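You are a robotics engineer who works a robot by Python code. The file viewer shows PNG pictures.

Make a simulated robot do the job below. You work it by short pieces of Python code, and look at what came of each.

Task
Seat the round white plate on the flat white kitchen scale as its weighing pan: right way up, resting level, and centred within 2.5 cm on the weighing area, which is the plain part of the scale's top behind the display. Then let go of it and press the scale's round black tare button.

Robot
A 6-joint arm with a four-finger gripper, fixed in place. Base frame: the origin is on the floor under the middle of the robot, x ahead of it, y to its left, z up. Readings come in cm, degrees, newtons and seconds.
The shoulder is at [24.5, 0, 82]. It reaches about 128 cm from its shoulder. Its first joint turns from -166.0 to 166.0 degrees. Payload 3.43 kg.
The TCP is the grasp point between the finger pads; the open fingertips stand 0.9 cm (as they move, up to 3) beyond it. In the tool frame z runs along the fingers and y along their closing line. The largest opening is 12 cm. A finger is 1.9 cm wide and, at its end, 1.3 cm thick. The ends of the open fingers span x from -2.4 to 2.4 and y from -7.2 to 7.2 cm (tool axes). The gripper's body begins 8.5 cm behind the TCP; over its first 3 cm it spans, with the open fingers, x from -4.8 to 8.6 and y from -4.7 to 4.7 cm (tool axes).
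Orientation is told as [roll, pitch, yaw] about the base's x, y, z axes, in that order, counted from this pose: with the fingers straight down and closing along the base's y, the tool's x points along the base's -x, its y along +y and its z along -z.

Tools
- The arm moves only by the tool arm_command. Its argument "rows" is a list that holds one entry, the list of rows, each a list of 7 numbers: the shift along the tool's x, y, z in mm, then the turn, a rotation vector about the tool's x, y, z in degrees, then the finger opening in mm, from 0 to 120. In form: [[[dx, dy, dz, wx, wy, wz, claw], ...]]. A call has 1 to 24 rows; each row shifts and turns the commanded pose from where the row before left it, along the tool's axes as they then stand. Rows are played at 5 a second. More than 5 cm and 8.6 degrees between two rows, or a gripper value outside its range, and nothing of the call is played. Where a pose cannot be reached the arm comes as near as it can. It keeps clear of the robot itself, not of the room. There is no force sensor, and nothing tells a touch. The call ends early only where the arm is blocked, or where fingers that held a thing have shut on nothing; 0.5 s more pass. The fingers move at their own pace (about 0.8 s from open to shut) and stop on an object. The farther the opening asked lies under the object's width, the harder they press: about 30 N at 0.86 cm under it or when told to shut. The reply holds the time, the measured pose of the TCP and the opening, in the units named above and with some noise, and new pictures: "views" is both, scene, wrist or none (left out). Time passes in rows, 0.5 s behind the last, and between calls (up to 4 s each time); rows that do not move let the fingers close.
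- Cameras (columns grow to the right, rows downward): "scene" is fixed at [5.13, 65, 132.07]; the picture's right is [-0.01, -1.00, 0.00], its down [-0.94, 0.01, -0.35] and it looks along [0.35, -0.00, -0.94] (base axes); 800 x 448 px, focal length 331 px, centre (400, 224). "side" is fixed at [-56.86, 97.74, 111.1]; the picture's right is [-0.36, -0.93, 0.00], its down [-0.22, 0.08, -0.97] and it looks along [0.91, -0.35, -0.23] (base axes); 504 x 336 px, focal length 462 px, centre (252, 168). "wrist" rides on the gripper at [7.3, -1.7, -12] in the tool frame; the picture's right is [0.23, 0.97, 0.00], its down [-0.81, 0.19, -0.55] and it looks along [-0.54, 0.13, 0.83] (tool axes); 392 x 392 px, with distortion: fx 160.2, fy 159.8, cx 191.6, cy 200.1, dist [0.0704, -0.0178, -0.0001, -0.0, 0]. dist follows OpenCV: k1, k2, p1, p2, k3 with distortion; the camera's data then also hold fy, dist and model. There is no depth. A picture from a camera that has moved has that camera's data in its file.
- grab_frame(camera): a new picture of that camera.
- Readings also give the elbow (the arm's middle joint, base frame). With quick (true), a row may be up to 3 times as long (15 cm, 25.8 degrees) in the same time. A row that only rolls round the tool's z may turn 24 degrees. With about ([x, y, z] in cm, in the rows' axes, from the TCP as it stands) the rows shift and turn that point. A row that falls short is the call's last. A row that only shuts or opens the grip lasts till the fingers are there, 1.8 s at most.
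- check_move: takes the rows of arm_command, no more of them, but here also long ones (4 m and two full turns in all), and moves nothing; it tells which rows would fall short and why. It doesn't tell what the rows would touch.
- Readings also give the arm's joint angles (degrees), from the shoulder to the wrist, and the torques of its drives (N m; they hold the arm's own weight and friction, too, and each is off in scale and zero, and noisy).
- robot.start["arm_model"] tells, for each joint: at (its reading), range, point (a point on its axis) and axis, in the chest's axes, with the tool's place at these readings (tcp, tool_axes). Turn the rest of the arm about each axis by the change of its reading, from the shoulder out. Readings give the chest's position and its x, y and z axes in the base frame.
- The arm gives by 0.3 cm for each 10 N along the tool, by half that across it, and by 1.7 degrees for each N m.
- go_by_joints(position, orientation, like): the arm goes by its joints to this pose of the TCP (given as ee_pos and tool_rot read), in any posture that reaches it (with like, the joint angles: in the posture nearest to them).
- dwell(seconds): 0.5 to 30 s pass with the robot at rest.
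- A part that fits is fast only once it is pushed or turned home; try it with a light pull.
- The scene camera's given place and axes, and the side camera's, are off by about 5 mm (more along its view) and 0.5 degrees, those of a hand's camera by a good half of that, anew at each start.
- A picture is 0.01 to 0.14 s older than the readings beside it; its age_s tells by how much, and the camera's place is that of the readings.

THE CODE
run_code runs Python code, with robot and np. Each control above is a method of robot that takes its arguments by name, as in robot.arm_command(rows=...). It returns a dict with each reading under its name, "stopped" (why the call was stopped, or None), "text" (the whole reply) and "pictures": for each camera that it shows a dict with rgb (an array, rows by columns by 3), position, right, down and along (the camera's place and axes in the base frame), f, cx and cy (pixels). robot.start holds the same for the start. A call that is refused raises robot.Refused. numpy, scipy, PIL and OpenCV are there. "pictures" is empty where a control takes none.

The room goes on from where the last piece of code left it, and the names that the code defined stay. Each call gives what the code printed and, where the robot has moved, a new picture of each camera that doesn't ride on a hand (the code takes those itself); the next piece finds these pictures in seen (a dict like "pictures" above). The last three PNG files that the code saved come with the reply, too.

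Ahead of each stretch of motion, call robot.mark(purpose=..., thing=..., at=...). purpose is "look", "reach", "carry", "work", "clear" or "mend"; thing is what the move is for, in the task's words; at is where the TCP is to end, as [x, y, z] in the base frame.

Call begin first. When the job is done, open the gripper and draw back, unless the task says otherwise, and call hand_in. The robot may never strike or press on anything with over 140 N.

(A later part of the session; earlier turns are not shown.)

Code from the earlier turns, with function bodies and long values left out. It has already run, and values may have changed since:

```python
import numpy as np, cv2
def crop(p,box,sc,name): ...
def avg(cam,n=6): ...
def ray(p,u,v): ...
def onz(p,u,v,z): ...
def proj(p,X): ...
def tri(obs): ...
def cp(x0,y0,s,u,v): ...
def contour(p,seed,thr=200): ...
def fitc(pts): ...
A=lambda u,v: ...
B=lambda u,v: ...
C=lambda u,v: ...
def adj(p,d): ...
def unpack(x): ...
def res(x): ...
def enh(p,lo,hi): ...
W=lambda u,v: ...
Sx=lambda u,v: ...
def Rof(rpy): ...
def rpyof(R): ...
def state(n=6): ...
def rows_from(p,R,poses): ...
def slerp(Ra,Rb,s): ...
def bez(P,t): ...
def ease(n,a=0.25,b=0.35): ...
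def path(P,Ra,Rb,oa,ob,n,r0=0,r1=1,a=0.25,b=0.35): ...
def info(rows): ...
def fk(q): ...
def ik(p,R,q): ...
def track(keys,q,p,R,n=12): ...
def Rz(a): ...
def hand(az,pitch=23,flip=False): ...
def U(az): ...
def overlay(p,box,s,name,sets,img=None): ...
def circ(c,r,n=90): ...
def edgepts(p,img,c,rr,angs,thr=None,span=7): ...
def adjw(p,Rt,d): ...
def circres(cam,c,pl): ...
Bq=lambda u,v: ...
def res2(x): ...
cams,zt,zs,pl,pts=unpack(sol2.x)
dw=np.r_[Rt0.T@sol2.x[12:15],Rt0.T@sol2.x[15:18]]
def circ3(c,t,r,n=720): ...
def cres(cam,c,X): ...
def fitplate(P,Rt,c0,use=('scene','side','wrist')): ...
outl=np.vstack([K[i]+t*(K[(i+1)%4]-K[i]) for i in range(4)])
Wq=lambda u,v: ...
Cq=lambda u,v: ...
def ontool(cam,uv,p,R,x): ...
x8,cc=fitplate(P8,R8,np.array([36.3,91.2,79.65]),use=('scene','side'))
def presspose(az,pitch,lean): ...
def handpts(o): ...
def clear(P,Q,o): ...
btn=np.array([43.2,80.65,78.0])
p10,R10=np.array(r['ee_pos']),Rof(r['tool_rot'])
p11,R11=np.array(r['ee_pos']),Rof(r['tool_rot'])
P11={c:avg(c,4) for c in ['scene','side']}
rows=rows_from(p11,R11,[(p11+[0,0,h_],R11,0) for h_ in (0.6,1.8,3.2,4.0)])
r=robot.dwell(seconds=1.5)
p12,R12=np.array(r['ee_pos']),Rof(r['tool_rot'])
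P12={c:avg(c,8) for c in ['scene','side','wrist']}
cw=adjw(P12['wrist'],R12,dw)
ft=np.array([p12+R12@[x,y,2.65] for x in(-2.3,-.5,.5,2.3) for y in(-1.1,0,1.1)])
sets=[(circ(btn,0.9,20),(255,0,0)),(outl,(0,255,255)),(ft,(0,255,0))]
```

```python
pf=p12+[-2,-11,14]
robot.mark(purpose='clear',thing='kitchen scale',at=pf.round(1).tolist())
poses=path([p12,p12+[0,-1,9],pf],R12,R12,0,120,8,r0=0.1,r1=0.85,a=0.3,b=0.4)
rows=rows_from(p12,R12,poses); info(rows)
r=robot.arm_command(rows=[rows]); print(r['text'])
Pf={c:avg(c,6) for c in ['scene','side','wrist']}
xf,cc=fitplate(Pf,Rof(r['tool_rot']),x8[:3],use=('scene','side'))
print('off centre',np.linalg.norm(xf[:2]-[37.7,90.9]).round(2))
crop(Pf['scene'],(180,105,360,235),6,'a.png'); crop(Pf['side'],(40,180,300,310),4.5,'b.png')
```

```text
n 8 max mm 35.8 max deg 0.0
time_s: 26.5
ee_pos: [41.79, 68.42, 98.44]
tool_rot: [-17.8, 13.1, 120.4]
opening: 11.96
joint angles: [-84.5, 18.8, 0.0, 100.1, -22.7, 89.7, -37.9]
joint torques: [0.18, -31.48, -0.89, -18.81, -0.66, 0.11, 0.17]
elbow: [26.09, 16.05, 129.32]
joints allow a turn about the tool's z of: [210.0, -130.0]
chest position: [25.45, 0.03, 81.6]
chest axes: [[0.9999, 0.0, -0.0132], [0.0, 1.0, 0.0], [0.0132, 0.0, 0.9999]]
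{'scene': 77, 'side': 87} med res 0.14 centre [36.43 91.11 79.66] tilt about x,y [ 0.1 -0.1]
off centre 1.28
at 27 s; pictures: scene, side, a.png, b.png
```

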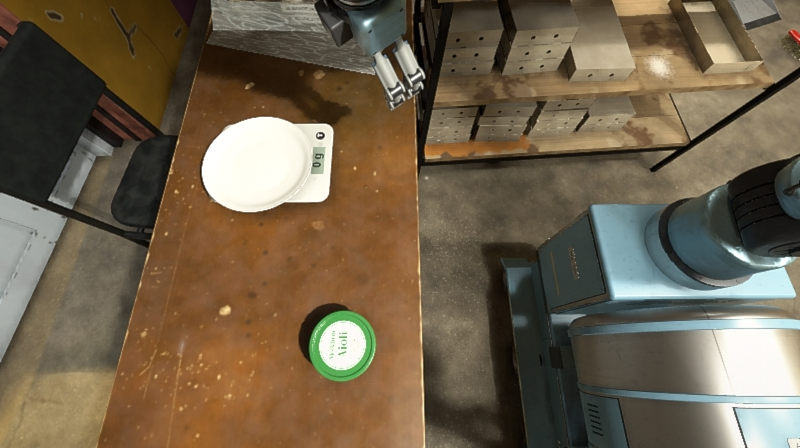

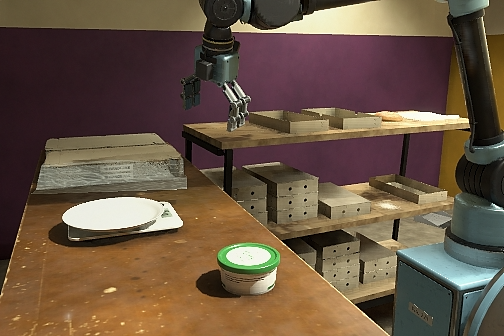

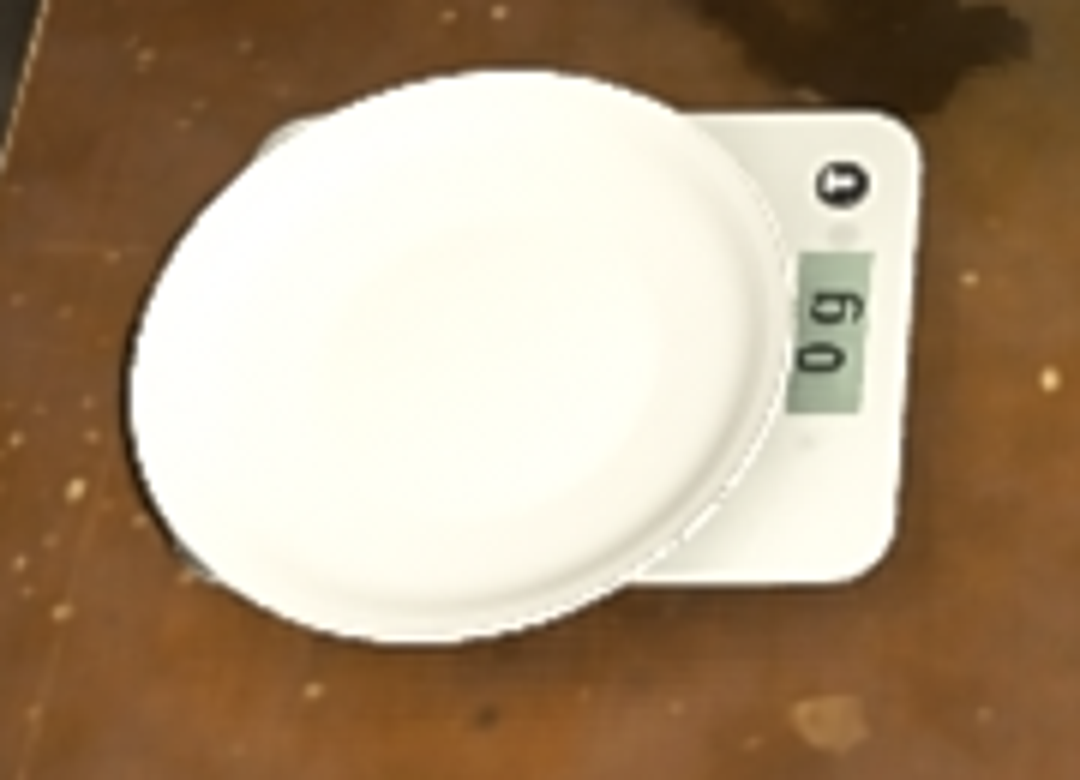

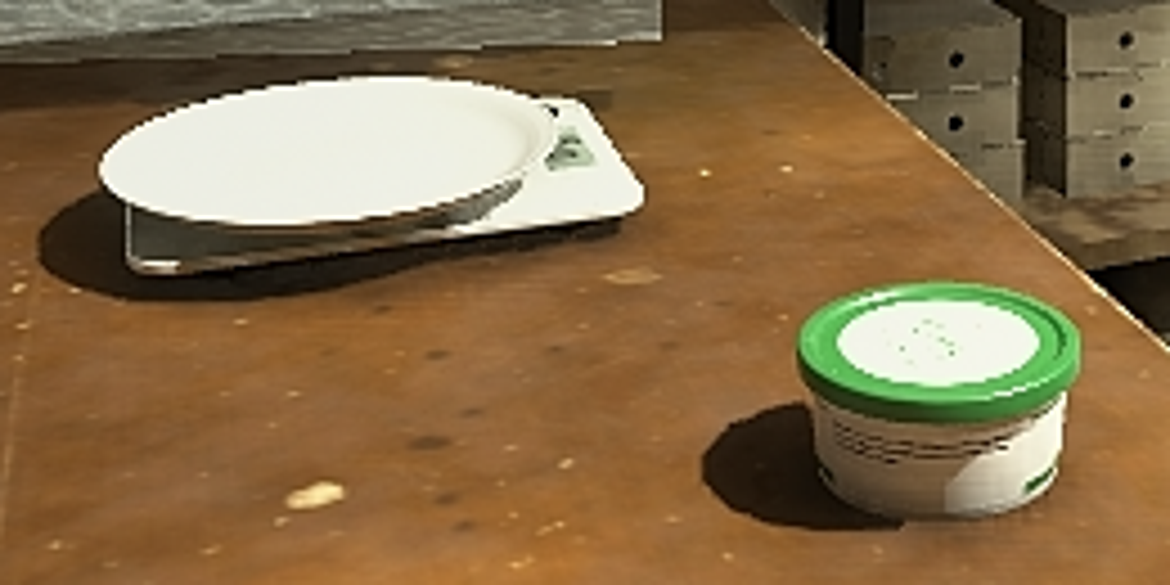

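Request:
hand_in()

```text
Handed in.
```

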